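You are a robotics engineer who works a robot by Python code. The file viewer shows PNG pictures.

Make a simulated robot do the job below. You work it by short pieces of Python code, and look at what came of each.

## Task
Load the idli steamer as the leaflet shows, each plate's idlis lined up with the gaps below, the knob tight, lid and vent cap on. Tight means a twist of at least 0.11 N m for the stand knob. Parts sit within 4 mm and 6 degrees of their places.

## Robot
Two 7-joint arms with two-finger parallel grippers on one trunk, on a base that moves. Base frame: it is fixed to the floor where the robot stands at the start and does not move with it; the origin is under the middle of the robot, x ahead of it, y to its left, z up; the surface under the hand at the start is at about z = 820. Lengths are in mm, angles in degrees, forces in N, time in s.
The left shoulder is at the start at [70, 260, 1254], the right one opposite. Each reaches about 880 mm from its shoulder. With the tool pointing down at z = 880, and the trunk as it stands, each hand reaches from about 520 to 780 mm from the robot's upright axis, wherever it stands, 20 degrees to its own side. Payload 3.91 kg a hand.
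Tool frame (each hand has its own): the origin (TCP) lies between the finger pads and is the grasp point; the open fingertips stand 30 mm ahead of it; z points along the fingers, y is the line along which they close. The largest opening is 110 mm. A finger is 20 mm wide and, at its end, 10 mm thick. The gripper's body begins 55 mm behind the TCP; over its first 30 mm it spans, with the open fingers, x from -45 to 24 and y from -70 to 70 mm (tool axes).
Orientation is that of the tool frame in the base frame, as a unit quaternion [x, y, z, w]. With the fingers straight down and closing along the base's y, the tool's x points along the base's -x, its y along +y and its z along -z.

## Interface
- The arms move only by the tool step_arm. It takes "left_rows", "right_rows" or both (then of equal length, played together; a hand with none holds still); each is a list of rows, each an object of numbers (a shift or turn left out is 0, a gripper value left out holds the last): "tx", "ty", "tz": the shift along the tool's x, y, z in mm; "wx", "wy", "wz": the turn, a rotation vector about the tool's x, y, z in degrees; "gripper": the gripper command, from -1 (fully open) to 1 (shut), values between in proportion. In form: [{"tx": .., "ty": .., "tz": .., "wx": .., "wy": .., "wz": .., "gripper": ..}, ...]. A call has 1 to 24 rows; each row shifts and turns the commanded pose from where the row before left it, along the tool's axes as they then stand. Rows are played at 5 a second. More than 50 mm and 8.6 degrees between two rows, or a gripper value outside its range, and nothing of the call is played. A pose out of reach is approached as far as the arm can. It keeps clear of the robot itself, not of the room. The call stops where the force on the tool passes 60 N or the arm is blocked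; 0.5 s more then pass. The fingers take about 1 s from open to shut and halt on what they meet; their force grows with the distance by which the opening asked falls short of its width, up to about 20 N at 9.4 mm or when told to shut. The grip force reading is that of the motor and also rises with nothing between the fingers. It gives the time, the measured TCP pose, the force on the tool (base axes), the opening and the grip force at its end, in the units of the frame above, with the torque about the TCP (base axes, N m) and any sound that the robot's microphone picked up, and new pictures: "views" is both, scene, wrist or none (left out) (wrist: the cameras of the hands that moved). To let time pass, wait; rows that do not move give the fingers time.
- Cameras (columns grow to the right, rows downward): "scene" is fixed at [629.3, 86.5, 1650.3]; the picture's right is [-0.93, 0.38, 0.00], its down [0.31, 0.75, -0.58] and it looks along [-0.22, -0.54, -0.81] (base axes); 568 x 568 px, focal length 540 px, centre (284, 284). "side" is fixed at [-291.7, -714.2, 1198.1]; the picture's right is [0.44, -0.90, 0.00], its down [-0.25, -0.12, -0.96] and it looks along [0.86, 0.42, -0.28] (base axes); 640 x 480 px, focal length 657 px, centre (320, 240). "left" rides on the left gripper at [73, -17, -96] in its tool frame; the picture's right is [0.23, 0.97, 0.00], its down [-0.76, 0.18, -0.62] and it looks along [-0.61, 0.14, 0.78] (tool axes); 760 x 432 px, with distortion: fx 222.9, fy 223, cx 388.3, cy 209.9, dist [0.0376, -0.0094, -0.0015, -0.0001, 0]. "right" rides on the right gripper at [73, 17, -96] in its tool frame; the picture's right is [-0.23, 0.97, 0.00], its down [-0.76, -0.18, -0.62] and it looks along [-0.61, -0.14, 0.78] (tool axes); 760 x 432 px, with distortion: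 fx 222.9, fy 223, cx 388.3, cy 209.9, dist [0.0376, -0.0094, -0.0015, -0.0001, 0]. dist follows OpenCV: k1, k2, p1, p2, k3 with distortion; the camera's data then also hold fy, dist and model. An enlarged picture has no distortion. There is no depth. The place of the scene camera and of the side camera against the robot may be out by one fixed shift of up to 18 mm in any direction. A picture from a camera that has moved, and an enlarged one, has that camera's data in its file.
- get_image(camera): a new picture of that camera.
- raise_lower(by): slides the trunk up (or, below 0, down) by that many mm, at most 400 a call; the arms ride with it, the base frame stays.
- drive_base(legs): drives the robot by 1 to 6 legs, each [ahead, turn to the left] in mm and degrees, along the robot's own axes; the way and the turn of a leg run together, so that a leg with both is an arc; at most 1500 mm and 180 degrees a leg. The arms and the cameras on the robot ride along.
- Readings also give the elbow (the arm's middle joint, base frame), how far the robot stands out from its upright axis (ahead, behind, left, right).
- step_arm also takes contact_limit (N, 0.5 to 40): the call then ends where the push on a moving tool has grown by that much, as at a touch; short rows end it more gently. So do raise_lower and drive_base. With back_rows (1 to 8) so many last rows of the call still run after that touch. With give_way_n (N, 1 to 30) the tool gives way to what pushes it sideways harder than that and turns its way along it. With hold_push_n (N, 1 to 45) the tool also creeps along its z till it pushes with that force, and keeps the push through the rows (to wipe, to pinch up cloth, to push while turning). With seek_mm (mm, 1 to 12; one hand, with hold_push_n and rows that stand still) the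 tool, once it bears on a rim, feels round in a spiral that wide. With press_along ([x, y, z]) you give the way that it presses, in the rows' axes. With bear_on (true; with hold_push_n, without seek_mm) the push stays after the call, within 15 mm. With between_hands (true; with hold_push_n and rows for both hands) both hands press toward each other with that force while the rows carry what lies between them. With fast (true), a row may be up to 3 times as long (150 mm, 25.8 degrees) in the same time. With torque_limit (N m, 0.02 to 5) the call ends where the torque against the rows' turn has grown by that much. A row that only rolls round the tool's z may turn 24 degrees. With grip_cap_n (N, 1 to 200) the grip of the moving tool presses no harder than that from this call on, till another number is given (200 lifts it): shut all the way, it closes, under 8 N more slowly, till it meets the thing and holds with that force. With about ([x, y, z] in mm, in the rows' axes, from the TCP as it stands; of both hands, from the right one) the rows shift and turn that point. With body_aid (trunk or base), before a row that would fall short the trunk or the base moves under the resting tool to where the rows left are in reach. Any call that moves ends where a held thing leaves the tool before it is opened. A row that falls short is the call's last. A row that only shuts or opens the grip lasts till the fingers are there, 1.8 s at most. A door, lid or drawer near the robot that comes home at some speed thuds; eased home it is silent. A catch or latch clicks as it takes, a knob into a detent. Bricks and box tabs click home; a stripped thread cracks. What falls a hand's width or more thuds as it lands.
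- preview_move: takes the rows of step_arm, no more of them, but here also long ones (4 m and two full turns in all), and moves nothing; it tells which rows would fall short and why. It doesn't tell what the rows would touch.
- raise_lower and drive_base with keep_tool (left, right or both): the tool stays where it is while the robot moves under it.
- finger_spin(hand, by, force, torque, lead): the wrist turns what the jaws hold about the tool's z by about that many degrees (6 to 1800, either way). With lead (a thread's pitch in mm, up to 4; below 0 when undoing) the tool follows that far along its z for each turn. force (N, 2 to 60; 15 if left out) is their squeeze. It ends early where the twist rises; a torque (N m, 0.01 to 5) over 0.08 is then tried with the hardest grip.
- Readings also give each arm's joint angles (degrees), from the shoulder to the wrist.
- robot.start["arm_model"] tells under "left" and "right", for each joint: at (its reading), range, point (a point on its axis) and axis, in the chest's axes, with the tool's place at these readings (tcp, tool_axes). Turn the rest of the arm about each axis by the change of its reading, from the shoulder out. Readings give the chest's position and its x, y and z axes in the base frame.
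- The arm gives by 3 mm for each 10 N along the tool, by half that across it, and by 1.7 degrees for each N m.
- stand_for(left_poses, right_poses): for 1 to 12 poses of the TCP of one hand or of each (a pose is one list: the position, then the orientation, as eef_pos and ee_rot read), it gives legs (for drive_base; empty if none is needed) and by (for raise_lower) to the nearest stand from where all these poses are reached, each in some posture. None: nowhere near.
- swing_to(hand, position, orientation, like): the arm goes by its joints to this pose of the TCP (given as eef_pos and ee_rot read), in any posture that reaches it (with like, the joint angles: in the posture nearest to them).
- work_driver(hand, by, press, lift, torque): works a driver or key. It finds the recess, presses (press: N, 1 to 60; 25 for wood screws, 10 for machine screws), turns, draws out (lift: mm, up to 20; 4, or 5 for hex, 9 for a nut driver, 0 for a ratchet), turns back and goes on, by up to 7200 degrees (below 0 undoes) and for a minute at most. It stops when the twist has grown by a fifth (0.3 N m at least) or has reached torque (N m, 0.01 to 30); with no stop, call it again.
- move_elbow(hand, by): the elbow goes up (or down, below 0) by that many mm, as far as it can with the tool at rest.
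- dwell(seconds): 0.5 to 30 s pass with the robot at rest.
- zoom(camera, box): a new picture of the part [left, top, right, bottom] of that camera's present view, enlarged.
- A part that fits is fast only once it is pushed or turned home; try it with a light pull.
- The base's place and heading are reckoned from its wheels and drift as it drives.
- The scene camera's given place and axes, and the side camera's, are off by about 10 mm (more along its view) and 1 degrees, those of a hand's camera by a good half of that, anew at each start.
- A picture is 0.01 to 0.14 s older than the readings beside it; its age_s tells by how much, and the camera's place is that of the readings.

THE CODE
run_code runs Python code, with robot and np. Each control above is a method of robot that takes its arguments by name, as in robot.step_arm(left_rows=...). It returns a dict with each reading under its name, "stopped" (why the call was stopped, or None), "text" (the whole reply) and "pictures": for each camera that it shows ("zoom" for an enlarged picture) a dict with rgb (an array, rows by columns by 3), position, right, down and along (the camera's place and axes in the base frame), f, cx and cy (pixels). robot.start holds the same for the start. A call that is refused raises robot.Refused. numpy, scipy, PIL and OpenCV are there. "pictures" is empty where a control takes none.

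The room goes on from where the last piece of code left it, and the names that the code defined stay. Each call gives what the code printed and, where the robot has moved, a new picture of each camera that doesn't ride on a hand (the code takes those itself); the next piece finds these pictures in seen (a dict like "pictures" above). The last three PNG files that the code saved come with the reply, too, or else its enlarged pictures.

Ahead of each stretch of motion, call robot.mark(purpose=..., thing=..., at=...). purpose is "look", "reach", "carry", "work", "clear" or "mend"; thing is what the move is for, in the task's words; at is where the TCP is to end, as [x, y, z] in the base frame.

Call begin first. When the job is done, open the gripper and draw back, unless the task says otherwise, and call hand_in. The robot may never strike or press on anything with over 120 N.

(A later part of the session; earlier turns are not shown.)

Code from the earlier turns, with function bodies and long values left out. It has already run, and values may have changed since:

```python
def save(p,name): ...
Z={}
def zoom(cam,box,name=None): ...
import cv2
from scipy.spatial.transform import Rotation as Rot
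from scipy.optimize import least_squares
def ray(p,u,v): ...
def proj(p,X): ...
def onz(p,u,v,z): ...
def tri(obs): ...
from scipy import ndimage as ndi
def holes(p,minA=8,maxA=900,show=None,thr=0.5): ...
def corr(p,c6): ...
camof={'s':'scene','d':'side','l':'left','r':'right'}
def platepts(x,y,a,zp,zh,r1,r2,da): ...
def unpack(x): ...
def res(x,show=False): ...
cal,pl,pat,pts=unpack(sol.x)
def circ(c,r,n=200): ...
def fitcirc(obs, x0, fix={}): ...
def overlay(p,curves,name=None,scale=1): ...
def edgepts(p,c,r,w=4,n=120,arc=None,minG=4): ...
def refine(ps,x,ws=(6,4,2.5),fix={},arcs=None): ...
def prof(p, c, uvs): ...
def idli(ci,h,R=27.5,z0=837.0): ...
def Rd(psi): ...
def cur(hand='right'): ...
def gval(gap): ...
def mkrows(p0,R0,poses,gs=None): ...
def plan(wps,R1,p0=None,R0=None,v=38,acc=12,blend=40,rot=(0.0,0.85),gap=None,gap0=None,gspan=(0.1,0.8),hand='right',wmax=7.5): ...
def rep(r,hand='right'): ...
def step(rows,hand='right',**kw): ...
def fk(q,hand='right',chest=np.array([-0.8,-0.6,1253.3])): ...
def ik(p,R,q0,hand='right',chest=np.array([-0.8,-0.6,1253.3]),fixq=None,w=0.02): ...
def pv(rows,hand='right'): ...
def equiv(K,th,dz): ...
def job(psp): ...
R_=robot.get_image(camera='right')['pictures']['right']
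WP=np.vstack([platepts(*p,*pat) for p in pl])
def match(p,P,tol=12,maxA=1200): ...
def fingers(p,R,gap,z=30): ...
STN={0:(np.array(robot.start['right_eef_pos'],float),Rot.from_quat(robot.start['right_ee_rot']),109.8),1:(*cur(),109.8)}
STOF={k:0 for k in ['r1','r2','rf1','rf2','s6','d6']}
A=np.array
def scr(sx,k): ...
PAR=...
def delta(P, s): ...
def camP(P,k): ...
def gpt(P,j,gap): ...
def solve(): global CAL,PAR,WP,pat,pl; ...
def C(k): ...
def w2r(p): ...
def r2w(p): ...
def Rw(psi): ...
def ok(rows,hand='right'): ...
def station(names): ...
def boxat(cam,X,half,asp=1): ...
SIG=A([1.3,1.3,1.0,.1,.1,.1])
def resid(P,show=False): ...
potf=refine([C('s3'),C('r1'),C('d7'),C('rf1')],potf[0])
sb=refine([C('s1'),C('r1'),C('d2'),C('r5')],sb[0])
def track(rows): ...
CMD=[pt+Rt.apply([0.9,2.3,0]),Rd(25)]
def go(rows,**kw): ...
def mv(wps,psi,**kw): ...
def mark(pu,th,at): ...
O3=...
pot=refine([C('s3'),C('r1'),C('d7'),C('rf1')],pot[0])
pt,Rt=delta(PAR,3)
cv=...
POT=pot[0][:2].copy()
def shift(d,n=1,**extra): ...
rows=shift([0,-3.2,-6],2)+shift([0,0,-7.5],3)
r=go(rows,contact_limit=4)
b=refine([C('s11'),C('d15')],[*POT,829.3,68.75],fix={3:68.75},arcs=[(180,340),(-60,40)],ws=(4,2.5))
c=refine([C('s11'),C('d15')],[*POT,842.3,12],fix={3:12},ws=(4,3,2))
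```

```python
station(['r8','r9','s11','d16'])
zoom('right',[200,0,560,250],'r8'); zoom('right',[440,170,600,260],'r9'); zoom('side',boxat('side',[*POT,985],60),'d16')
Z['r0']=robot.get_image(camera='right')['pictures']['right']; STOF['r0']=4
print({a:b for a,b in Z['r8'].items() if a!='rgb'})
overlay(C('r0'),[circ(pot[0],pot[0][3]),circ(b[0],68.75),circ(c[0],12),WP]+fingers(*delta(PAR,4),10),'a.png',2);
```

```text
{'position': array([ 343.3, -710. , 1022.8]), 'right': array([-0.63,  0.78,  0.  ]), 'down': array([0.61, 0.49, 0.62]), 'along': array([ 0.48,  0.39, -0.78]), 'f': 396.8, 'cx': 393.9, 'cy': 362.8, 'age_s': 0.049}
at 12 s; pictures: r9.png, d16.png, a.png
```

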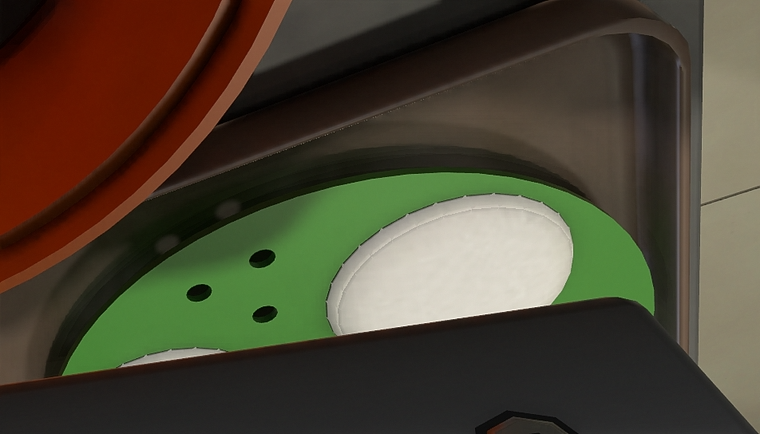

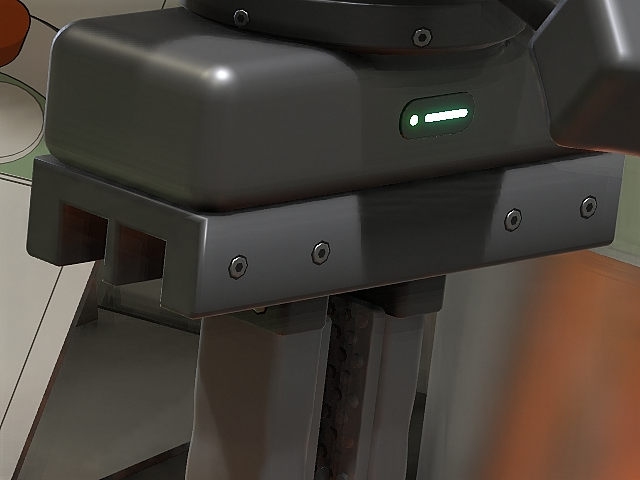

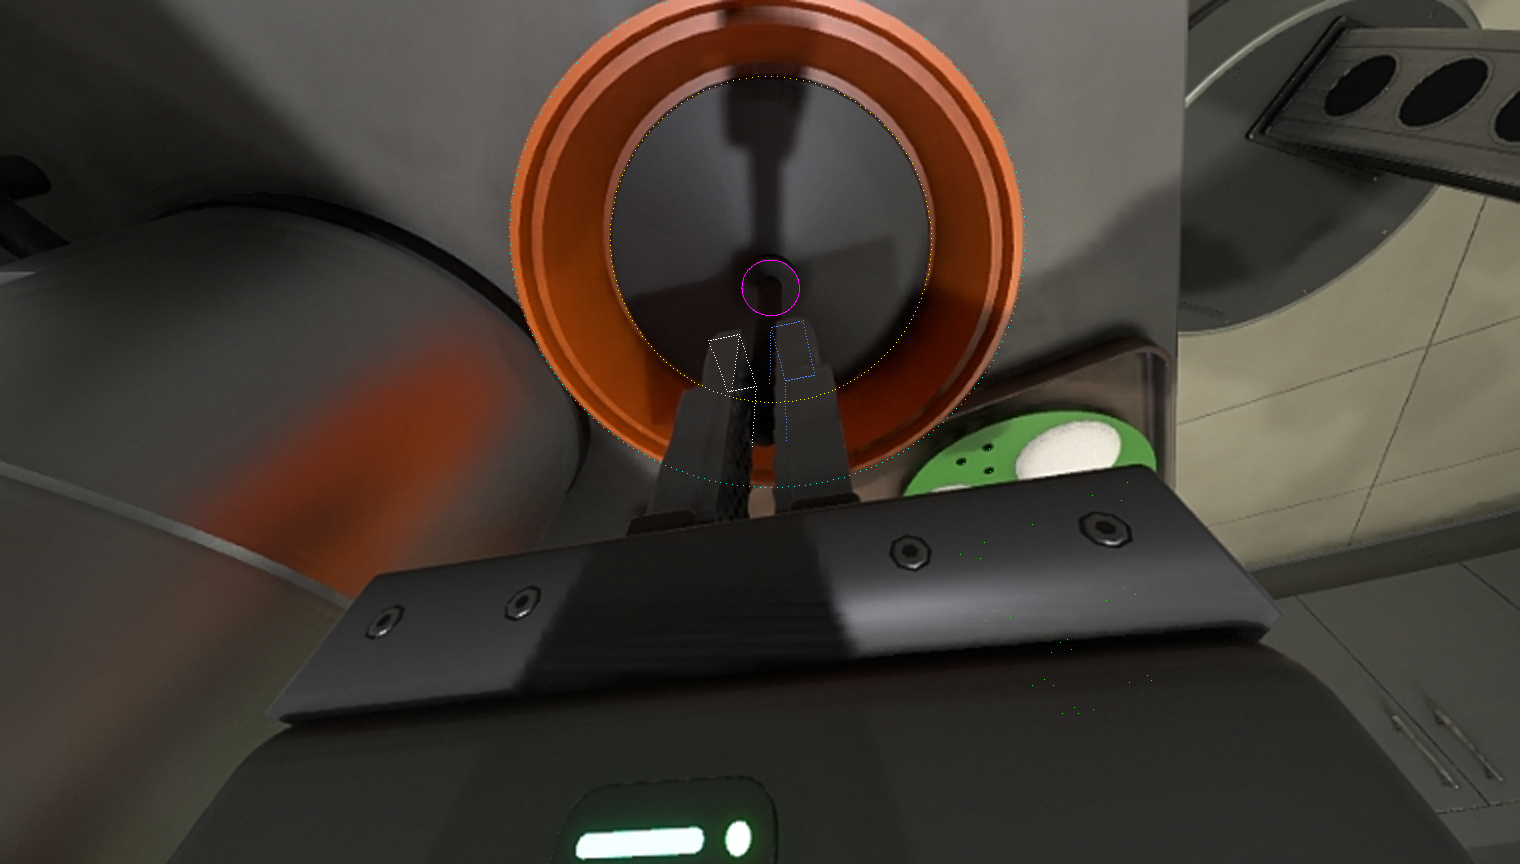

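```python
def cmpz(nat,zz):
    H,W=zz['rgb'].shape[:2]
    u,v=np.meshgrid(np.arange(W)+.5,np.arange(H)+.5)
    X=(((u-zz['cx'])/zz['f'])[...,None]*zz['right']+((v-zz['cy'])/zz['f'])[...,None]*zz['down']+zz['along']).reshape(-1,3)*100+nat['position']
    uv=proj(nat,X).reshape(H,W,2)-.5
    w=cv2.remap(nat['rgb'],uv[...,0].astype('f4'),uv[...,1].astype('f4'),cv2.INTER_CUBIC)
    a=cv2.GaussianBlur(w[...,0].astype('f4'),(0,0),1.5); b_=cv2.GaussianBlur(zz['rgb'][...,0].astype('f4'),(0,0),2)
    m=((uv[...,0]>1)&(uv[...,1]>1)).astype('u1')
    cc,M=cv2.findTransformECC(b_,a,np.eye(2,3,dtype='f4'),cv2.MOTION_AFFINE,(3,100,1e-6),m,1)
    return cc,M,M@[W/2,H/2,1]-[W/2,H/2]
np.set_printoptions(precision=4)
print(cmpz(Z['r0'],Z['r8'])); print(cmpz(Z['r0'],Z['r9']))
print(cmpz(R_,Z['r4'])); print(cmpz(R_,Z['r3']));print(cmpz(robot.start['pictures']['right'],Z['r1']))
print(cmpz(seen['scene'],Z['s11'])); print(cmpz(seen['side'],Z['d15']))
np.set_printoptions(precision=2)
print(Z['r0']['position'],Z['r8']['position'],Z['r7']['position'],STN[3][0],STN[4][0])
for k,s in [('r0',4),('r8',4),('r7',3),('r5',2),('r4',1),('r1',0)]: print(k,STN[s][1].inv().apply(Z[k]['position']-STN[s][0]))
```

```text
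(0.9975035658467959, array([[ 1.0003,  0.0001, -0.088 ],
       [-0.0002,  1.0013, -0.0549]], dtype=float32), array([0.0382, 0.1691]))
(0.9685001187981768, array([[ 0.9974, -0.0073,  3.4355],
       [-0.0003,  0.9995,  0.8494]], dtype=float32), array([0.8506, 0.6336]))
(0.9982250651722075, array([[ 1.0002,  0.0003, -0.1288],
       [ 0.0002,  1.0007, -0.0174]], dtype=float32), array([-0.0002,  0.2007]))
(0.9973321087472761, array([[ 1.0006, -0.0005, -0.0402],
       [-0.0002,  1.0012,  0.1306]], dtype=float32), array([0.0901, 0.3117]))
(0.9979605485498129, array([[ 1.0003,  0.0009, -0.2883],
       [-0.0002,  1.001 ,  0.0617]], dtype=float32), array([-0.0023,  0.2262]))
(0.9830139280126905, array([[ 1.0011,  0.0009, -0.8521],
       [-0.0003,  1.0023, -1.1421]], dtype=float32), array([-0.2987, -0.5533]))
(0.9801341923609208, array([[ 1.0013, -0.0018,  0.197 ],
       [ 0.0008,  0.9998, -0.3954]], dtype=float32), array([ 0.1979, -0.1931]))
[ 343.3 -710.  1022.8] [ 343.3 -710.  1022.8] [ 342.8 -705.2 1032.6] [ 402.  -659.3  938.9] [ 402.4 -662.2  928.6]
r0 [ 74.07  17.24 -94.17]
r8 [ 74.07  17.24 -94.17]
r7 [ 72.55  18.65 -93.7 ]
r5 [ 74.09  17.42 -94.85]
r4 [ 72.3   16.14 -96.  ]
r1 [ 73.7  15.1 -95.6]
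at 12 s; pictures: none, as the robot has not moved
```

```python
rp=robot.start['pictures']['right']; R0s=STN[0][1]
MOUNT={a:R0s.inv().apply(rp[a]) for a in ['right','down','along']}; MOUNT['position']=A([73,17,-96.])
def handcam(p,pt,Rt,c6):
    p=dict(p); p['position']=pt+Rt.apply(MOUNT['position'])
    for a in ['right','down','along']: p[a]=Rt.apply(MOUNT[a])
    return corr(p,c6)
def camP(P,k):
    if k[0]=='r': return handcam(Z[k],*delta(P,STOF[k]),P['right'])
    return corr(Z[k],P[camof[k[0]]])
O3+=[('d16',scr(1,2),A([238.5,267]),1),('d16',scr(1,1),A([321,253]),1),('d16',scr(1,-1),A([513.5,219.5]),1),('d16',scr(1,-2),A([589,207]),1),
('s11',scr(-1,1),A([320.5,78.5]),1.),('s11',scr(-1,2),A([387,91.5]),1.),('s11',scr(-1,-2),A([97.5,35.5]),1.)]
O3=[o for o in O3 if not(o[0]=='s9' and o[1]==scr(-1,1))]
for j,h,e in match(C('r9'),WP,tol=18): print(j,h,e); O3.append(('r9',('pl',j),h,1.2))
solve()
# circle edges as further observations
CO=[]
PAR['ci_rim']=pot[0].copy(); PAR['ci_floor']=A([*POT,824.5,72.35]); PAR['ci_base0']=sb[0].copy(); PAR['ci_base1']=b[0].copy()
def addcirc(name,keys,w=3,n=36,arcs={}):
    for k in keys:
        x=PAR[name]; E=edgepts(C(k),x[:3],x[3],w,n=n,arc=arcs.get(k))
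        if len(E)>3: CO.append((k,name,A(E)))
addcirc('ci_rim',['s3','r1','d7','rf1','r7','r8','s11']); addcirc('ci_floor',['s3','r1','d7','rf1'])
addcirc('ci_base0',['s1','r1','d2','r4','r5','l1']); addcirc('ci_base1',['s11','d15','r8'],arcs={'s11':(180,340),'d15':(-60,40)})
_resid=resid
def resid(P,show=False):
    r=[_resid(P,show)]
    for k,name,E in CO:
        p=camP(P,k); x=P[name]
        D=((E[:,:1]-p['cx'])/p['f'])*p['right']+((E[:,1:]-p['cy'])/p['f'])*p['down']+p['along']
        X=p['position']+D*((x[2]-p['position'][2])/D[:,2])[:,None]
        e=np.linalg.norm(X[:,:2]-x[:2],axis=1)-x[3]
        if show: print(k,name,len(e),round(float(np.median(np.abs(e))),2),end='; ')
        r.append(e/0.4)
    return np.concatenate(r)
solve()
for s in STN: print(s,delta(PAR,s)[0],(delta(PAR,s)[1]*Rd(0).inv()).as_euler('xyz',degrees=True))
print(CMD[0])
```

```text
3 [262.34 258.81] [-2.5   6.09]
2 [199.14 292.96] [-2.37  6.16]
1 [264.93 314.29] [-2.25  5.82]
scene [ 0.36  8.82  1.89 -0.15  1.06  0.02] +- [1.77 1.22 2.09 0.05 0.09 0.11]
side [ 6.67 12.68 -0.7  -0.37  0.06 -0.5 ] +- [1.9  0.94 2.3  0.04 0.12 0.05]
left [ 1.52  4.42  1.6   0.33 -0.03 -0.49] +- [1.23 1.37 1.31 0.2  0.15 0.11]
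right [ 3.55  1.19  1.3  -0.39  0.02 -0.33] +- [0.12 0.37 0.54 0.07 0.07 0.06]
pl [ 420.21 -447.2   -97.21  480.55 -298.02  -57.19  537.79 -146.62  -72.18] +- [1.17 1.02 0.13 1.19 0.99 0.13 1.29 1.09 0.13]
pat [837.78 852.77  39.92  57.88   8.02] +- [0.83 0.82 0.11 0.15 0.04]
B [1.33 1.2  0.42] +- [1.55 1.52 0.12]
scr [ 23.4   25.15  45.84 -64.62] +- [0.19 0.08 0.13 0.57]
fs [  5.49  16.42 -49.25] +- [0.12 0.42 0.7 ]
tipz [29.99] +- [0.3]
pt_tip [ 594.13 -436.28  938.37] +- [1.32 1.14 0.81]
pt_knob [ 568.06 -554.65  850.39] +- [1.49 1.33 1.07]
pt_cap [ 515.91 -535.49  840.3 ] +- [1.44 1.28 1.09]
pt_vent [ 648.05 -280.38  936.68] +- [1.39 1.15 0.82]
st0 [ 0.4   0.24  0.53 -0.05 -0.01 -0.04] +- [1.17 1.08 0.58 0.05 0.06 0.1 ]
st1 [ 0.56 -0.66  0.31 -0.02 -0.02  0.  ] +- [0.8  0.86 0.51 0.05 0.06 0.08]
st2 [-0.35  0.19 -0.42 -0.01  0.02  0.06] +- [0.78 0.74 0.54 0.07 0.08 0.1 ]
pt_collar [ 594.14 -436.18  842.38] +- [1.33 1.15 0.96]
st3 [ 0.52  0.2   0.21  0.08  0.03 -0.  ] +- [0.8  0.77 0.53 0.08 0.09 0.09]
st4 [-0.58  0.34 -0.58 -0.01  0.   -0.04] +- [0.8  0.77 0.54 0.07 0.08 0.08]
s3 ci_rim 36 0.05; r1 ci_rim 32 0.12; d7 ci_rim 26 0.07; rf1 ci_rim 12 0.11; r7 ci_rim 18 0.29; r8 ci_rim 20 0.23; s11 ci_rim 34 0.05; s3 ci_floor 19 0.08; r1 ci_floor 34 0.11; d7 ci_floor 11 0.14; rf1 ci_floor 14 0.07; s1 ci_base0 24 0.13; r1 ci_base0 33 0.48; d2 ci_base0 35 0.19; r4 ci_base0 35 0.11; r5 ci_base0 31 0.1; l1 ci_base0 33 0.23; s11 ci_base1 30 0.06; d15 ci_base1 33 0.1; r8 ci_base1 19 0.06; scene [ 0.8   8.74  3.21 -0.15  1.05 -0.02] +- [1.39 1.06 2.07 0.03 0.07 0.1 ]
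side [ 6.74 12.23  0.2  -0.4   0.04 -0.49] +- [1.85 0.8  2.3  0.02 0.11 0.04]
left [ 1.26  4.65  2.16  0.45 -0.   -0.53] +- [1.08 1.1  1.22 0.11 0.1  0.1 ]
right [ 3.53  1.15  1.48 -0.4   0.03 -0.33] +- [0.11 0.36 0.53 0.06 0.07 0.05]
pl [ 419.93 -446.97  -97.2   480.12 -298.02  -57.18  537.2  -146.83  -72.16] +- [1.05 1.04 0.12 1.04 0.97 0.12 1.13 1.05 0.13]
pat [837.99 852.96  39.85  57.79   8.03] +- [0.82 0.81 0.11 0.15 0.04]
B [0.81 1.34 0.45] +- [1.42 1.54 0.11]
scr [ 23.38  25.12  45.78 -64.51] +- [0.14 0.08 0.13 0.56]
fs [  5.48  16.36 -49.19] +- [0.13 0.36 0.68]
tipz [29.99] +- [0.3]
pt_tip [ 593.67 -436.05  938.32] +- [1.23 1.12 0.79]
pt_knob [ 567.66 -554.25  850.47] +- [1.41 1.34 1.05]
pt_cap [ 515.57 -535.13  840.43] +- [1.35 1.29 1.07]
pt_vent [ 647.4  -280.37  936.65] +- [1.27 1.11 0.81]
st0 [ 0.33  0.51  0.35 -0.04  0.03 -0.03] +- [1.08 1.12 0.56 0.05 0.06 0.09]
st1 [ 0.42 -1.07  0.29 -0.03 -0.   -0.02] +- [0.8  0.91 0.49 0.05 0.06 0.07]
st2 [-0.56 -0.   -0.31 -0.   -0.01  0.07] +- [0.78 0.79 0.53 0.05 0.07 0.09]
pt_collar [ 593.62 -435.95  842.49] +- [1.22 1.14 0.95]
st3 [0.67 0.46 0.32 0.13 0.02 0.  ] +- [0.8  0.81 0.52 0.08 0.08 0.08]
st4 [-0.42  0.57 -0.54  0.02  0.02 -0.03] +- [0.79 0.81 0.53 0.06 0.06 0.07]
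ci_rim [ 409.25 -656.21  873.77   87.18] +- [1.21 1.33 0.78 0.22]
ci_floor [ 409.27 -656.26  824.82   72.27] +- [1.22 1.34 0.85 0.2 ]
ci_base0 [ 593.82 -435.96  829.49   68.64] +- [1.16 1.1  0.84 0.18]
ci_base1 [ 408.83 -655.89  829.55   68.54] +- [1.22 1.34 0.84 0.2 ]
0 [ 363.03 -518.79 1113.65] [-0.04  0.03 -0.03]
1 [ 549.12 -314.64 1024.19] [-0.03  0.01 25.25]
2 [ 594.22 -437.82  928.29] [ 0.02  0.11 25.23]
3 [ 408.64 -654.33  939.22] [ 0.1  -0.1  52.66]
4 [ 407.97 -657.11  928.06] [-0.07  0.04 52.63]
[ 408.9  -660.4   926.35]
at 12 s; pictures: none, as the robot has not moved
```

```python
CMD=[A([408.6,-657.5,925.9]),Rd(52.63)]
POT=PAR['ci_rim'][:2].copy()
mark('clear','stand',CMD[0]+[0,0,50])
r=go([dict(tz=-1.5,gripper=gval(34))])
tgt=A([pl[0][0],pl[0][1],888.0])
mark('reach','first plate',[tgt[0],tgt[1],876])
rows=mv([CMD[0]+[8,10,58],[tgt[0],tgt[1],945],tgt],52.8,blend=38); print(len(rows))
r=go(rows)
def look(tag,X,hs=45,hd=70,box=[200,10,560,250]):
    s=station(['r'+tag,'s'+tag,'d'+tag])
    zoom('right',box,'r'+tag); zoom('side',boxat('side',X,hd),'d'+tag); zoom('scene',boxat('scene',X,hs),'s'+tag)
    return s
look('A',[tgt[0],tgt[1],895],hs=62,hd=95)
```

```text
t 13.3 pos [ 400.9 -661.6  927. ] rpy [ 0.05  0.1  52.05] gap 33.7 grip 0.0 F [-0.2, 0.1, 0.1] T [0.0, 0.01, -0.02] stop None
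   q [38.6, 123.3, -81.8, 92.1, -51.2, 24.1, 42.2] elbow [212.1, -556.7, 1306.7] chest [0.3, -0.9, 1163.5] []
   cmd [ 408.6 -657.5  927.4] read-cmd [-1.71  0.4  -0.4 ]
11
t 16.2 pos [ 413.  -452.6  887.8] rpy [ 0.05  0.1  52.05] gap 33.7 grip 0.1 F [-0.4, -0.2, 0.3] T [0.03, 0.02, -0.02] stop None
   q [35.4, 116.6, -66.7, 129.5, -55.2, 0.1, 80.6] elbow [252.1, -556.2, 1288.2] chest [0.3, -1.0, 1163.5] []
   cmd [ 419.93 -446.97  888.  ] read-cmd [-2.58 -1.04 -0.2 ]
at 16 s; pictures: scene, side, rA.png, dA.png, sA.png
```

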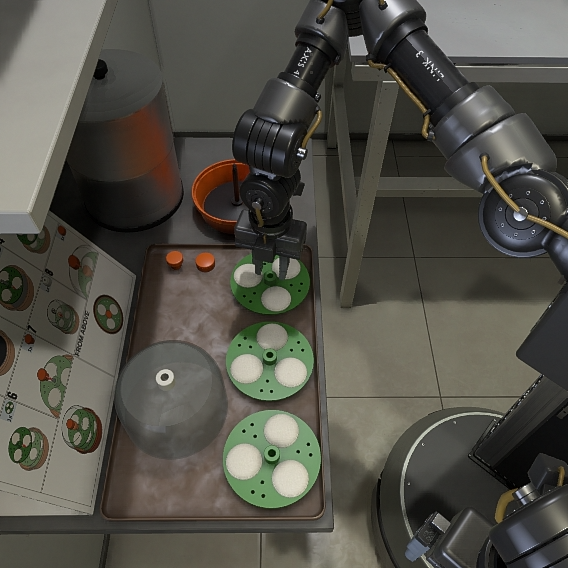

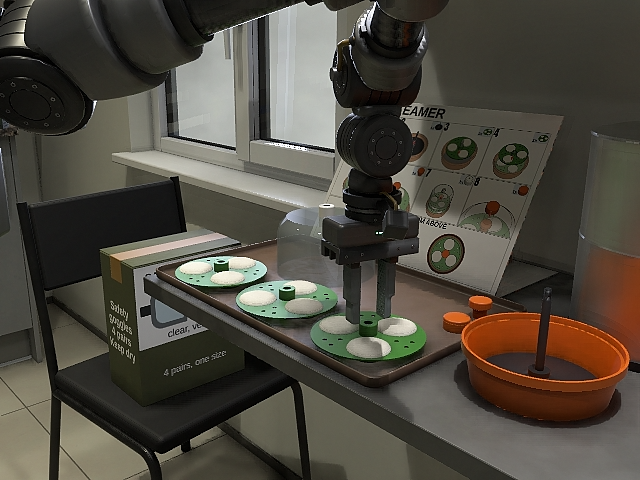

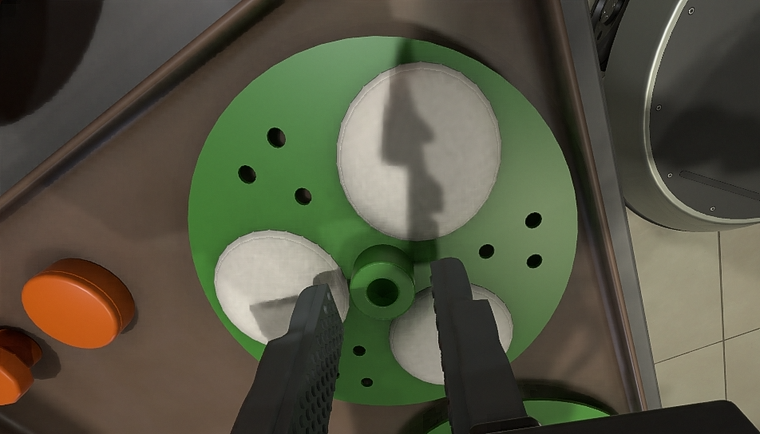

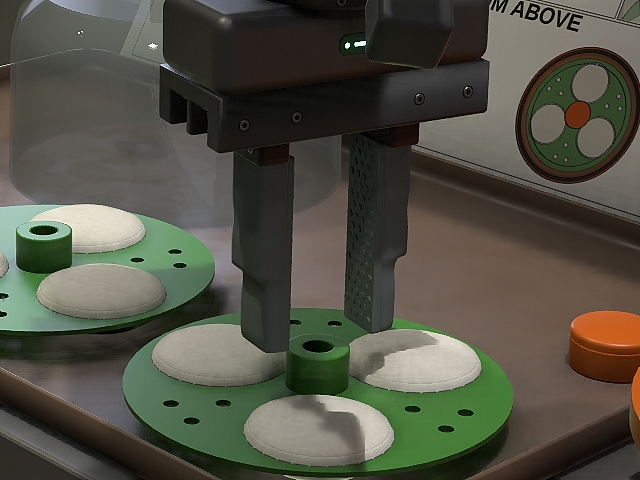

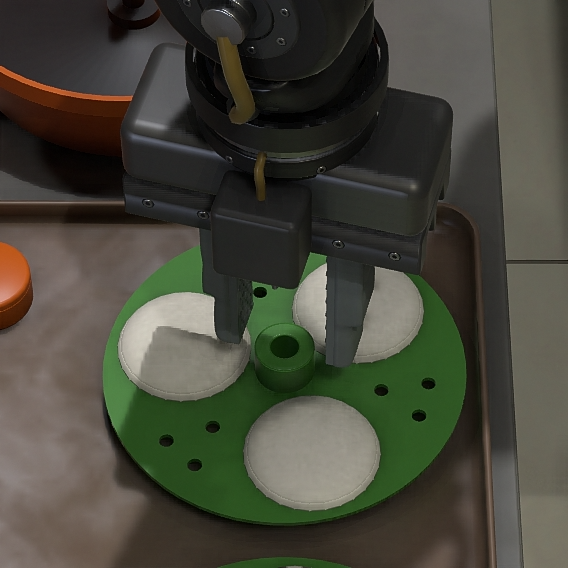

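```python
def locate(s,obs):
    def f(n):
        P=dict(PAR); P['st%d'%s]=n; pt,Rt=delta(P,s); r=[n/SIG]
        for k,(ty,j),uv,sg in obs:
            X=WP[j] if ty=='pl' else P['pt_'+j] if ty=='pt' else j if ty=='fix' else pt+Rt.apply(gpt(P,j,STN[s][2]))
            r.append((proj(camP(P,k),X)[0]-uv)/sg)
        return np.concatenate(r)
    so=least_squares(f,PAR['st%d'%s],loss='soft_l1'); PAR['st%d'%s]=so.x
    pt,Rt=delta(PAR,s); print('tool',pt,(Rt*Rd(0).inv()).as_euler('xyz',degrees=True),'max res',np.abs(so.fun).max().round(1),'n',len(obs),'tool-cmd',pt-CMD[0])
    return pt,Rt
s=STOF['rA']
ob=[('rA',('pl',j),h,0.8) for j,h,e in match(C('rA'),WP,tol=14)]
locate(s,ob)
ob2=[('dA',scr(1,2),A([244.5,125.5]),.8),('dA',scr(1,1),A([297,118]),.8),('dA',scr(1,-1),A([420,99]),.8),('dA',scr(1,-2),A([468,92]),.8),
('sA',scr(-1,1),A([338.5,244.5]),1.),('sA',scr(-1,2),A([394.5,256.5]),1.),('sA',scr(-1,-2),A([148,203.5]),1.),('sA',scr(-1,-1),A([203.5,214.5]),1.)]
locate(s,ob2)
pt,Rt=locate(s,ob+ob2); O3+=ob+ob2
print('hub in tool',Rt.inv().apply(WP[0]-pt))
zoom('side',boxat('side',[*POT,900],56),'dR')
overlay(C('dA'),fingers(pt,Rt,33.7),'a.png',2);
```

```text
tool [ 418.17 -447.34  888.43] [ 0.04  0.09 52.51] max res 0.6 n 8 tool-cmd [-1.76 -0.37  0.43]
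tool [ 417.69 -447.4   888.66] [ 0.04  0.11 52.51] max res 0.9 n 8 tool-cmd [-2.24 -0.43  0.66]
tool [ 417.97 -447.35  888.65] [-0.05  0.04 52.51] max res 1.2 n 16 tool-cmd [-1.97 -0.38  0.65]
hub in tool [-1.52 -1.3  35.69]
at 16 s; pictures: dR.png, a.png
```

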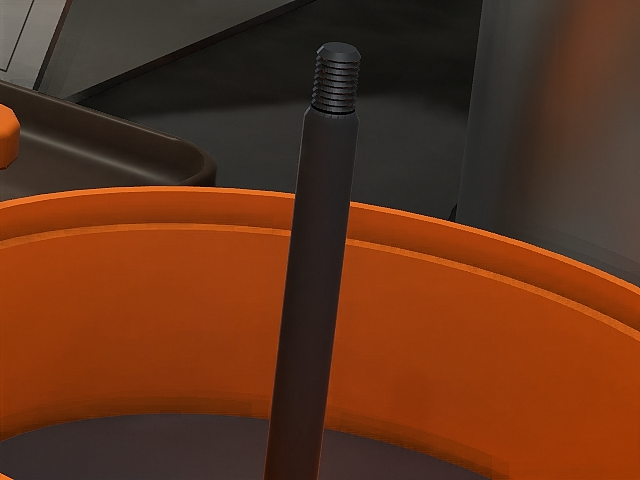

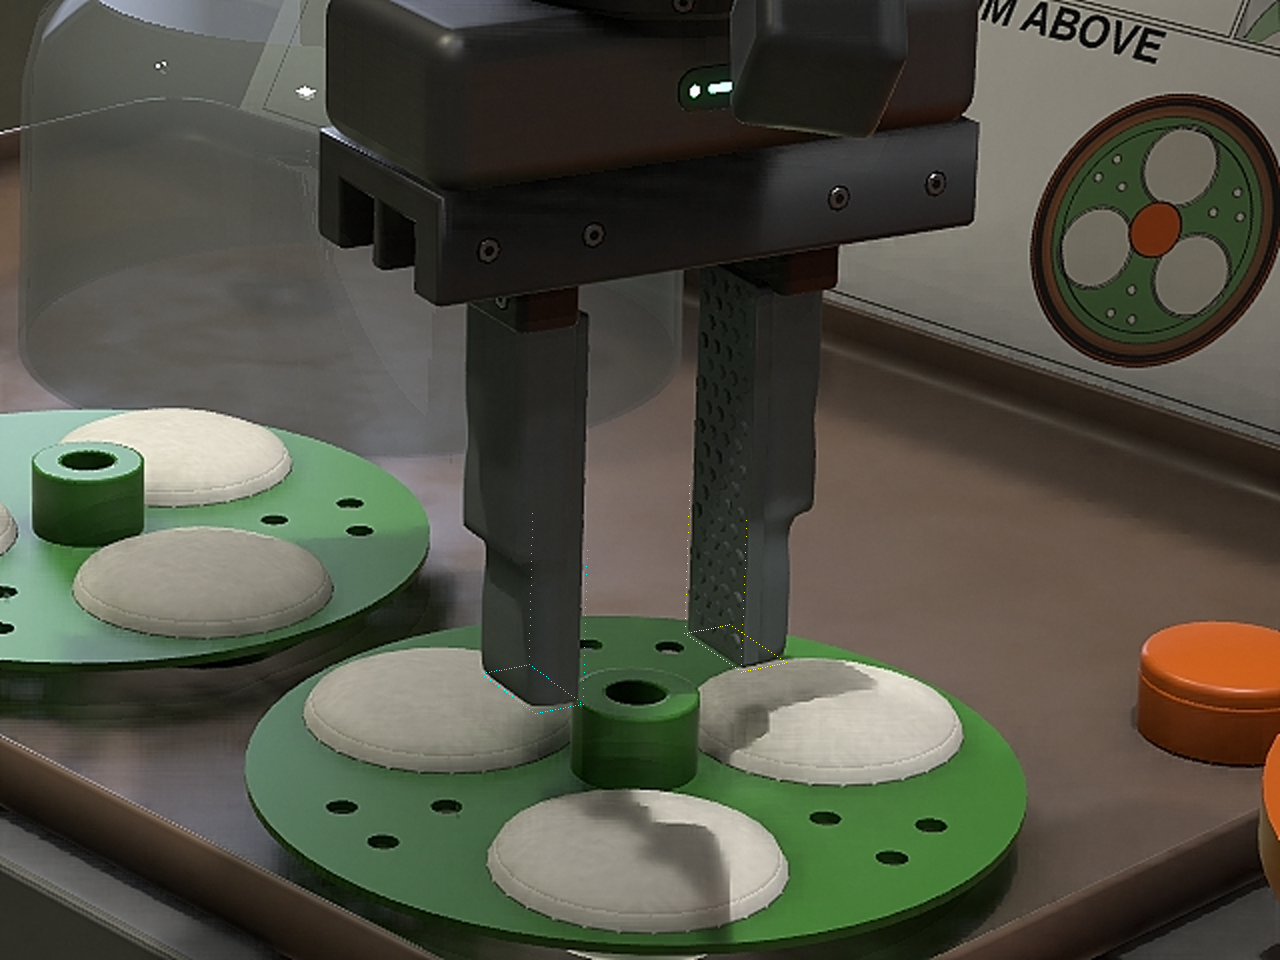

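```python
zoom('scene',[210,150,262,202],'sR')
CMD=[pt.copy(),Rd(52.5)]
r=go([dict(tx=-1.2,ty=-1.0,tz=7,gripper=gval(30)),dict(tx=-0.3,ty=-0.3,tz=5),dict(tz=1.3),dict(gripper=1)])
look('B',[tgt[0],tgt[1],870],hs=50,hd=70)
save(Z['sR'],'a.png')
```

```text
t 17.7 pos [ 415.9 -451.2  873.9] rpy [ 0.15  0.05 52.05] gap 22.7 grip 20.5 F [0.0, 0.1, 0.5] T [0.01, 0.02, 0.0] stop None
   q [35.1, 114.8, -68.3, 128.3, -54.1, -1.4, 80.0] elbow [257.7, -558.4, 1278.2] chest [0.3, -0.9, 1163.5] []
   cmd [ 419.91 -446.95  875.35] read-cmd [ 0.33  0.36 -1.45]
at 18 s; pictures: scene, side, dB.png, sB.png, a.png
```

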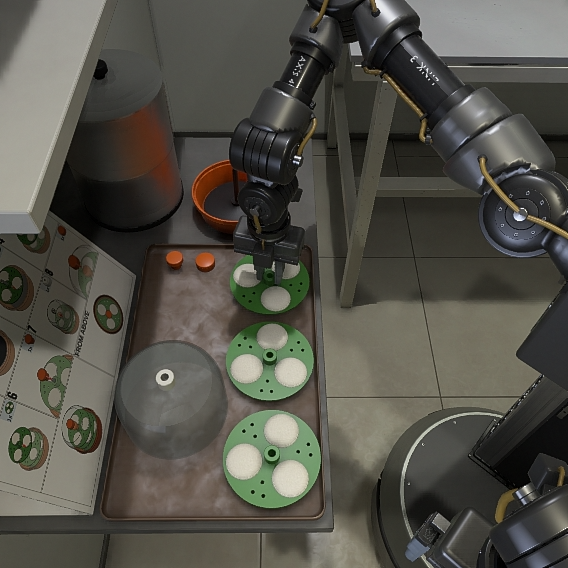

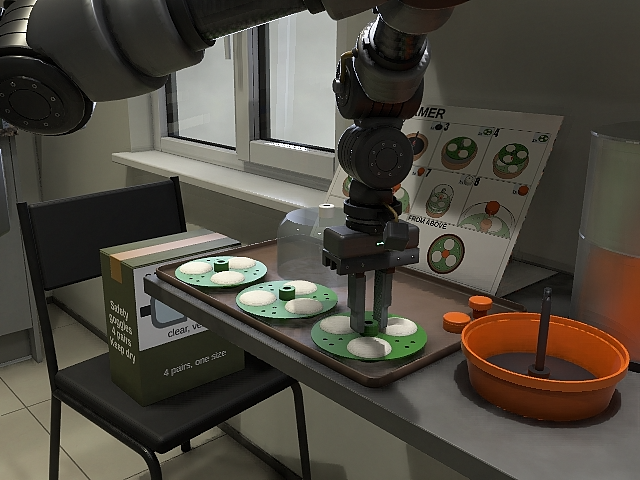

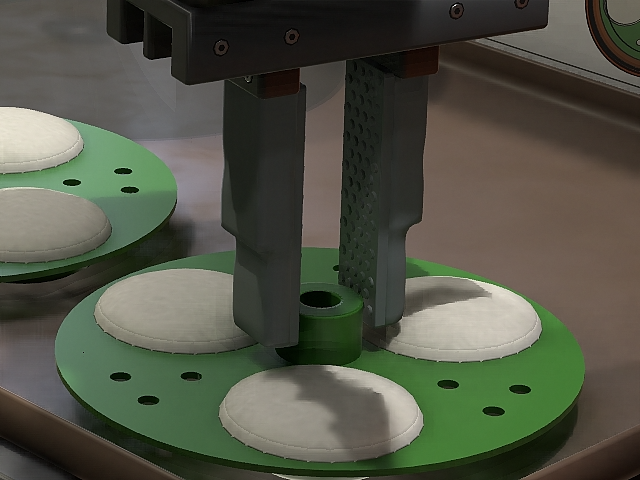

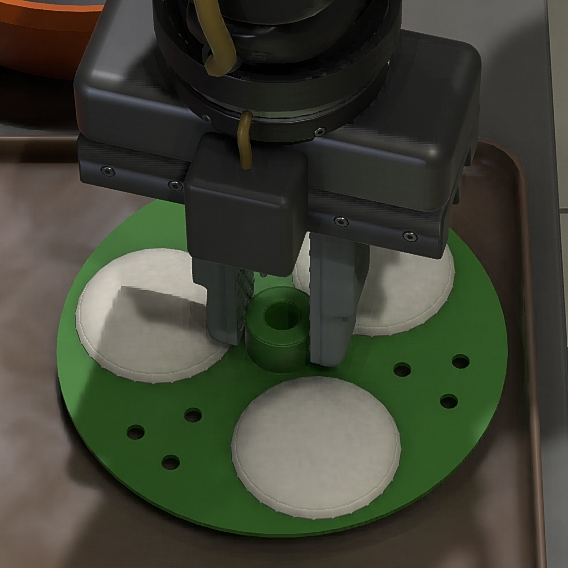

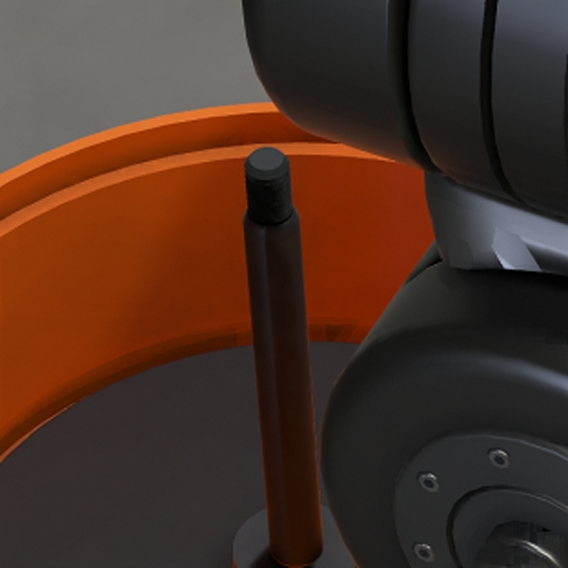

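```python
ROD,e=tri([(C('sR'),265.5,159),(C('dR'),339,49)]); print('rod',ROD,e)
print(refine([C('sR'),C('dR')],[*ROD,3.0],ws=(4,3)))
mark('carry','first plate',[ROD[0],ROD[1],893])
here=CMD[0].copy()
rows=mv([here+[0,0,70],[ROD[0]+5,ROD[1]+110,1008],[ROD[0],ROD[1],1008],[ROD[0],ROD[1],994]],52.5,v=32,acc=9,blend=30); print(len(rows))
r=go(rows)
look('C',[ROD[0],ROD[1],965],hs=50,hd=85)
```

```text
rod [ 408.78 -655.82  938.41] [0.1, 0.1]
(array([ 408.66, -655.85,  938.64,    2.97]), 214, 0.04210893786689618)
13
t 20.8 pos [ 405.4 -659.2  993. ] rpy [ 0.15  0.05 52.05] gap 22.4 grip 20.4 F [0.2, -0.2, -1.2] T [-0.01, -0.03, -0.01] stop None
   q [33.9, 128.2, -72.7, 91.5, -57.2, 30.1, 40.3] elbow [204.2, -538.4, 1342.7] chest [0.4, -1.0, 1163.5] []
   cmd [ 408.78 -655.82  994.  ] read-cmd [ 2.59  1.16 -1.  ]
at 21 s; pictures: scene, side, rC.png, dC.png, sC.png
```

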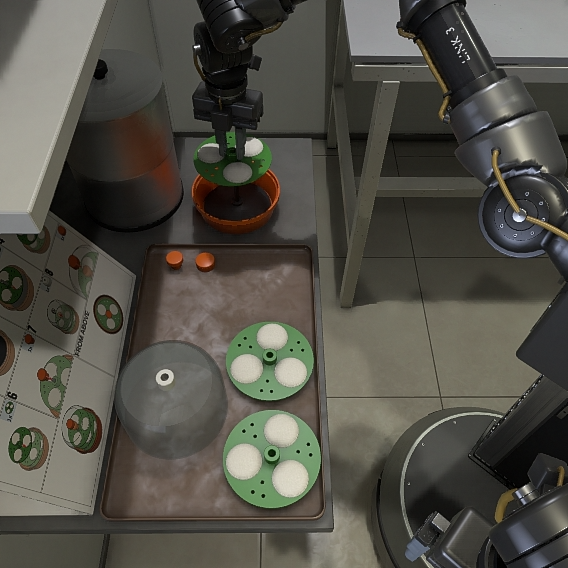

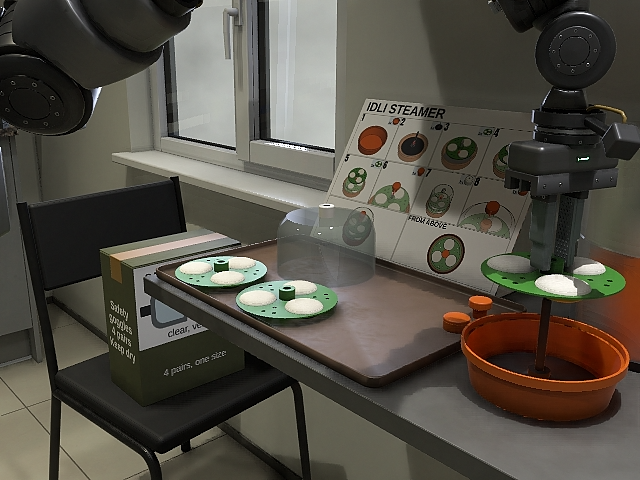

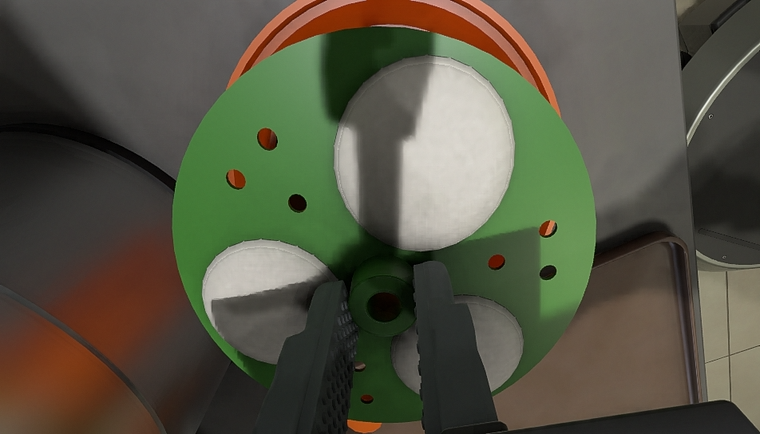

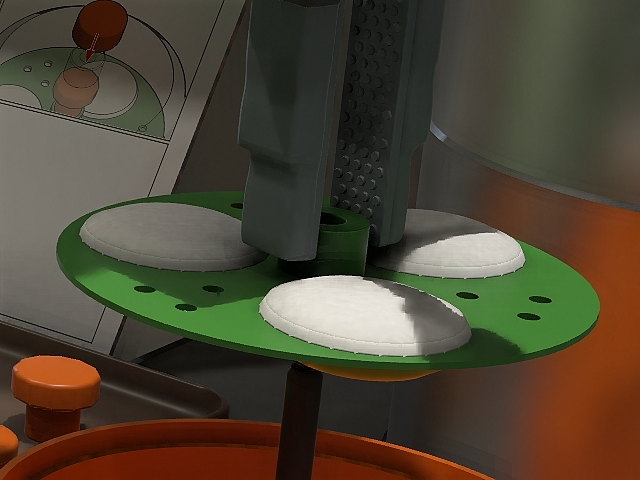

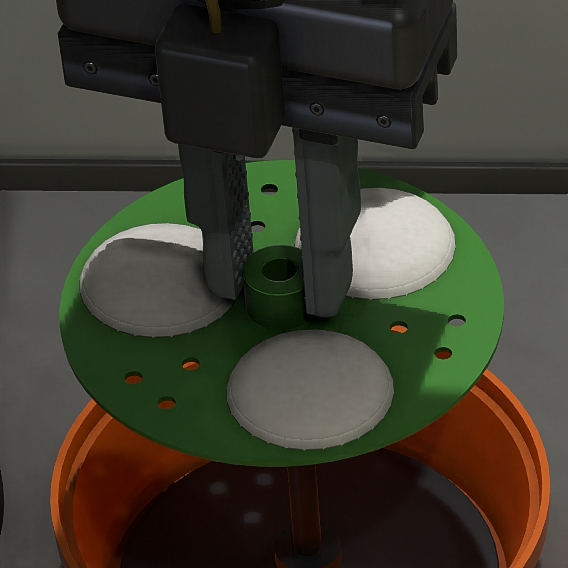

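```python
LP=platepts(0,0,0,0,pat[1]-pat[0],*pat[2:])
def ppose(x): return lambda L: Rot.from_euler('zxy',[x[5],x[3],x[4]],degrees=True).apply(L)+x[:3]
def findholes(p,x,R=2.95,search=1.7):
    im=p['rgb'].astype(float); out=[]; T=ppose(x)
    for j in range(1,10):
        ring=proj(p,T(circ(LP[j],R*search+1.0,40))); c=proj(p,T(LP[j:j+1]))[0]
        if ring.min()<2 or ring[:,0].max()>im.shape[1]-3 or ring[:,1].max()>im.shape[0]-3: continue
        col=im[ring[:,1].astype(int),ring[:,0].astype(int)]; med=np.median(col,0)
        if not(med[1]>med[0]*1.15 and med[1]>med[2]*1.05): continue
        if np.mean(np.linalg.norm(col-med,axis=1)<0.22*med[1]+4)<0.9: continue
        m=np.zeros(im.shape[:2],'u1'); cv2.fillPoly(m,[np.round(ring-.5).astype('i4')],1)
        d=(np.linalg.norm(im-med,axis=2)>0.25*med[1]+3)&(m>0)
        d=ndi.binary_opening(ndi.binary_fill_holes(d))
        lab,n=ndi.label(d)
        if n==0: continue
        sz=ndi.sum(d,lab,range(1,n+1)); ys,xs=np.nonzero(lab==np.argmax(sz)+1)
        hull=cv2.convexHull(np.stack([xs,ys],1).astype('i4')); mm=np.zeros_like(m); cv2.fillPoly(mm,[hull],1); ys,xs=np.nonzero(mm)
        exp=cv2.contourArea(proj(p,T(circ(LP[j],R,40))).astype('f4'))
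        if 0.7<len(xs)/exp<1.6: out.append((j,A([xs.mean()+.5,ys.mean()+.5])))
    return out
def fitplate(ps,x0,extra=[],tiltsig=2.0):
    x=A(x0,float)
    for it in range(3):
        ob=[(p,j,h) for p in ps for j,h in findholes(p,x)]+extra
        def f(y):
            T=ppose(y); return np.r_[np.concatenate([(proj(p,T(LP[j:j+1]))[0]-h)/0.5 for p,j,h in ob]),y[3:5]/tiltsig]
        so=least_squares(f,x,loss='soft_l1'); x=so.x
    print('plate',x,'n',[sum(o[0] is p for o in ob) for p in ps],'rms px',(0.5*np.sqrt(np.mean(so.fun**2))).round(2),'sd',np.sqrt(np.diag(np.linalg.pinv(so.jac.T@so.jac))))
    return x
rim=refine([C('sC'),C('dC')],[*ROD[:2],956.7,72.4],fix={3:72.4},ws=(8,5,3),arcs=[(150,360),(-90,90)]); print(rim)
x1=fitplate([C('sC'),C('dC')],[*rim[0][:3],0,0,-97.2])
ROD=A([408.7,-655.84,938.6])
bot=ppose(x1)(A([[0,0,-13.2]]))[0]; print('bore bottom',bot,'to rod',ROD-bot)
def platecurves(x):
    T=ppose(x); return [T(circ([0,0,0],72.4)),T(circ(LP[0],6,60)),T(circ(LP[0],12,80)),T(np.vstack([circ(l,2.95,20) for l in LP[1:]]))]
overlay(C('sC'),platecurves(x1),'a.png',2);overlay(C('dC'),platecurves(x1),'b.png',2);
```

```text
(array([ 410.75, -656.4 ,  955.99,   72.4 ]), 192, 0.1589887970905508)
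plate [ 410.72 -656.33  955.69   -0.23    0.21  -97.24] n [5, 4] rms px 0.21 sd [0.08 0.07 0.09 0.12 0.17 0.11]
bore bottom [ 410.67 -656.38  942.49] to rod [-1.97  0.54 -3.89]
at 21 s; pictures: a.png, b.png
```

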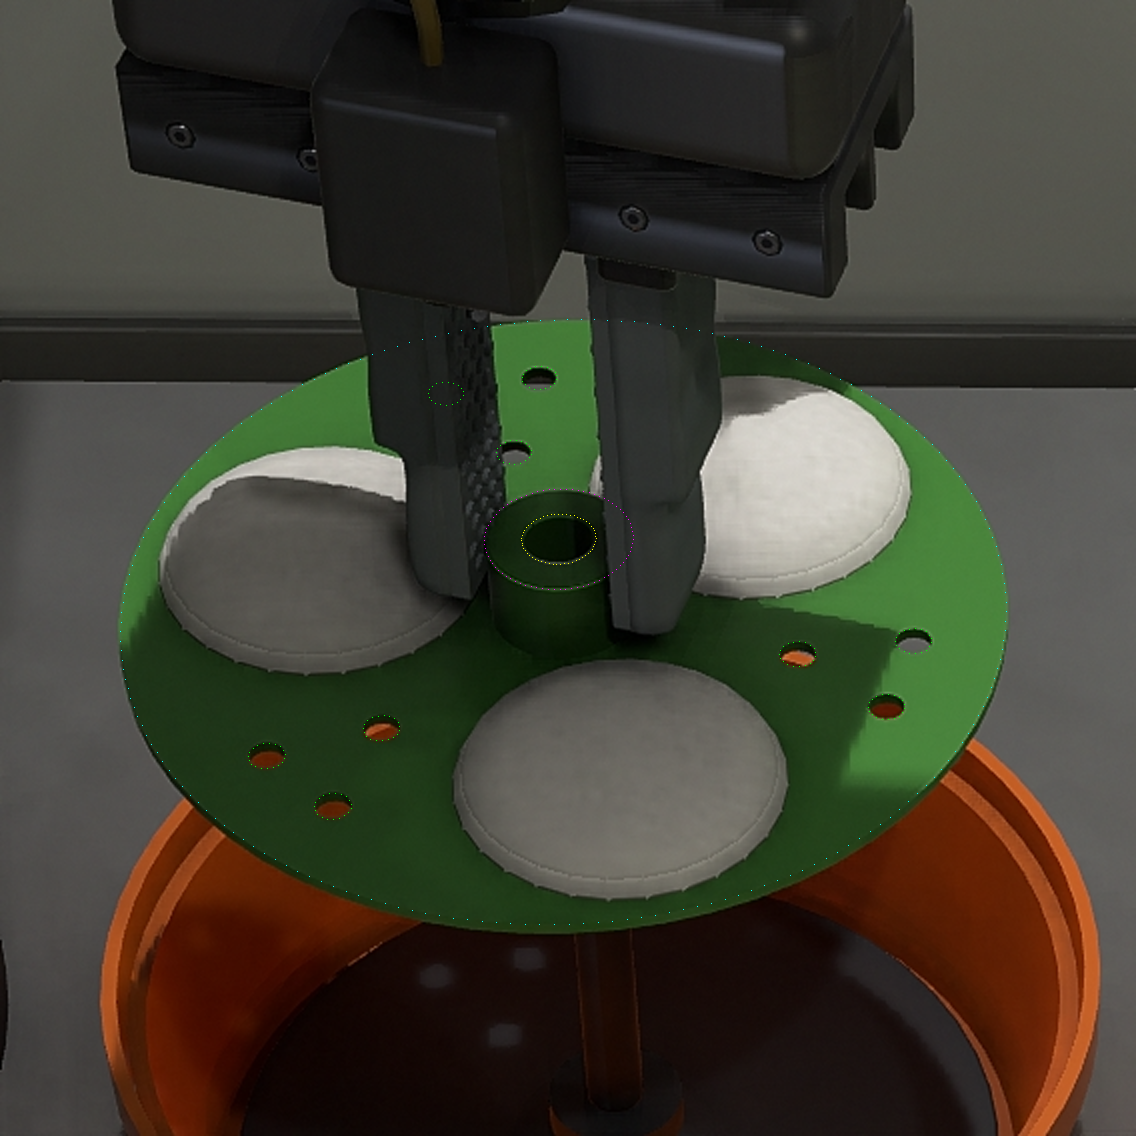

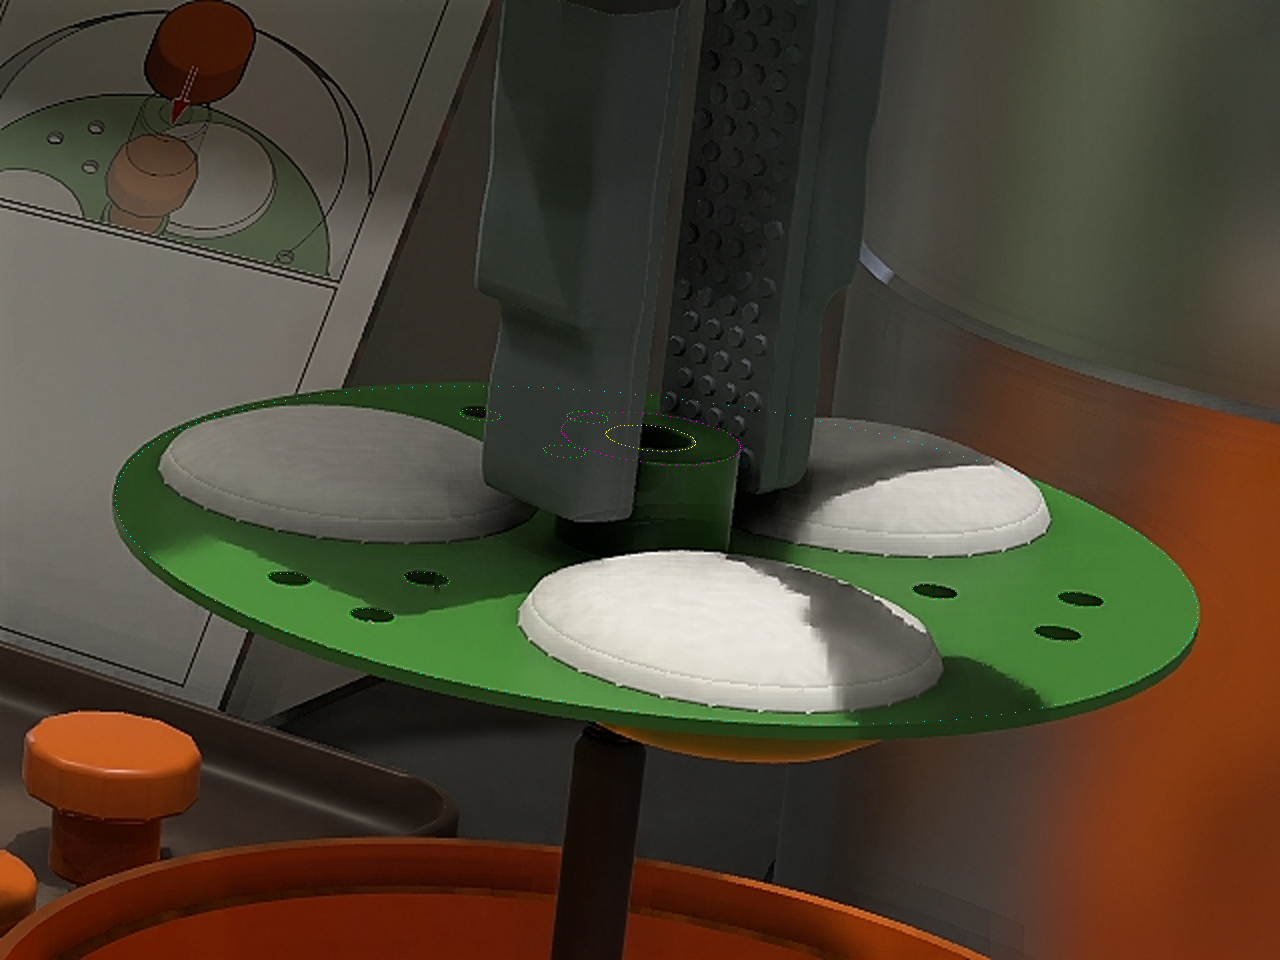

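```python
d=ROD-bot
rows=shift([d[0],d[1],-1.5])+shift([0,0,-3])+shift([0,0,-92],10)+shift([0,0,-5.5],2)
r=go(rows,contact_limit=5)
look('D',[ROD[0],ROD[1],880],hs=50,hd=90)
```

```text
t 25.7 pos [ 402.2 -659.7  893.4] rpy [ 0.1  -0.05 52.05] gap 22.4 grip 19.7 F [0.2, 0.2, 0.1] T [0.01, 0.0, -0.04] stop None
   q [41.4, 120.1, -86.5, 91.6, -48.6, 21.0, 43.0] elbow [220.1, -564.2, 1286.9] chest [0.4, -1.0, 1163.6] []
   cmd [ 406.81 -655.28  892.  ] read-cmd [1.36 0.09 1.4 ]
at 26 s; pictures: scene, side, rD.png, dD.png, sD.png
```

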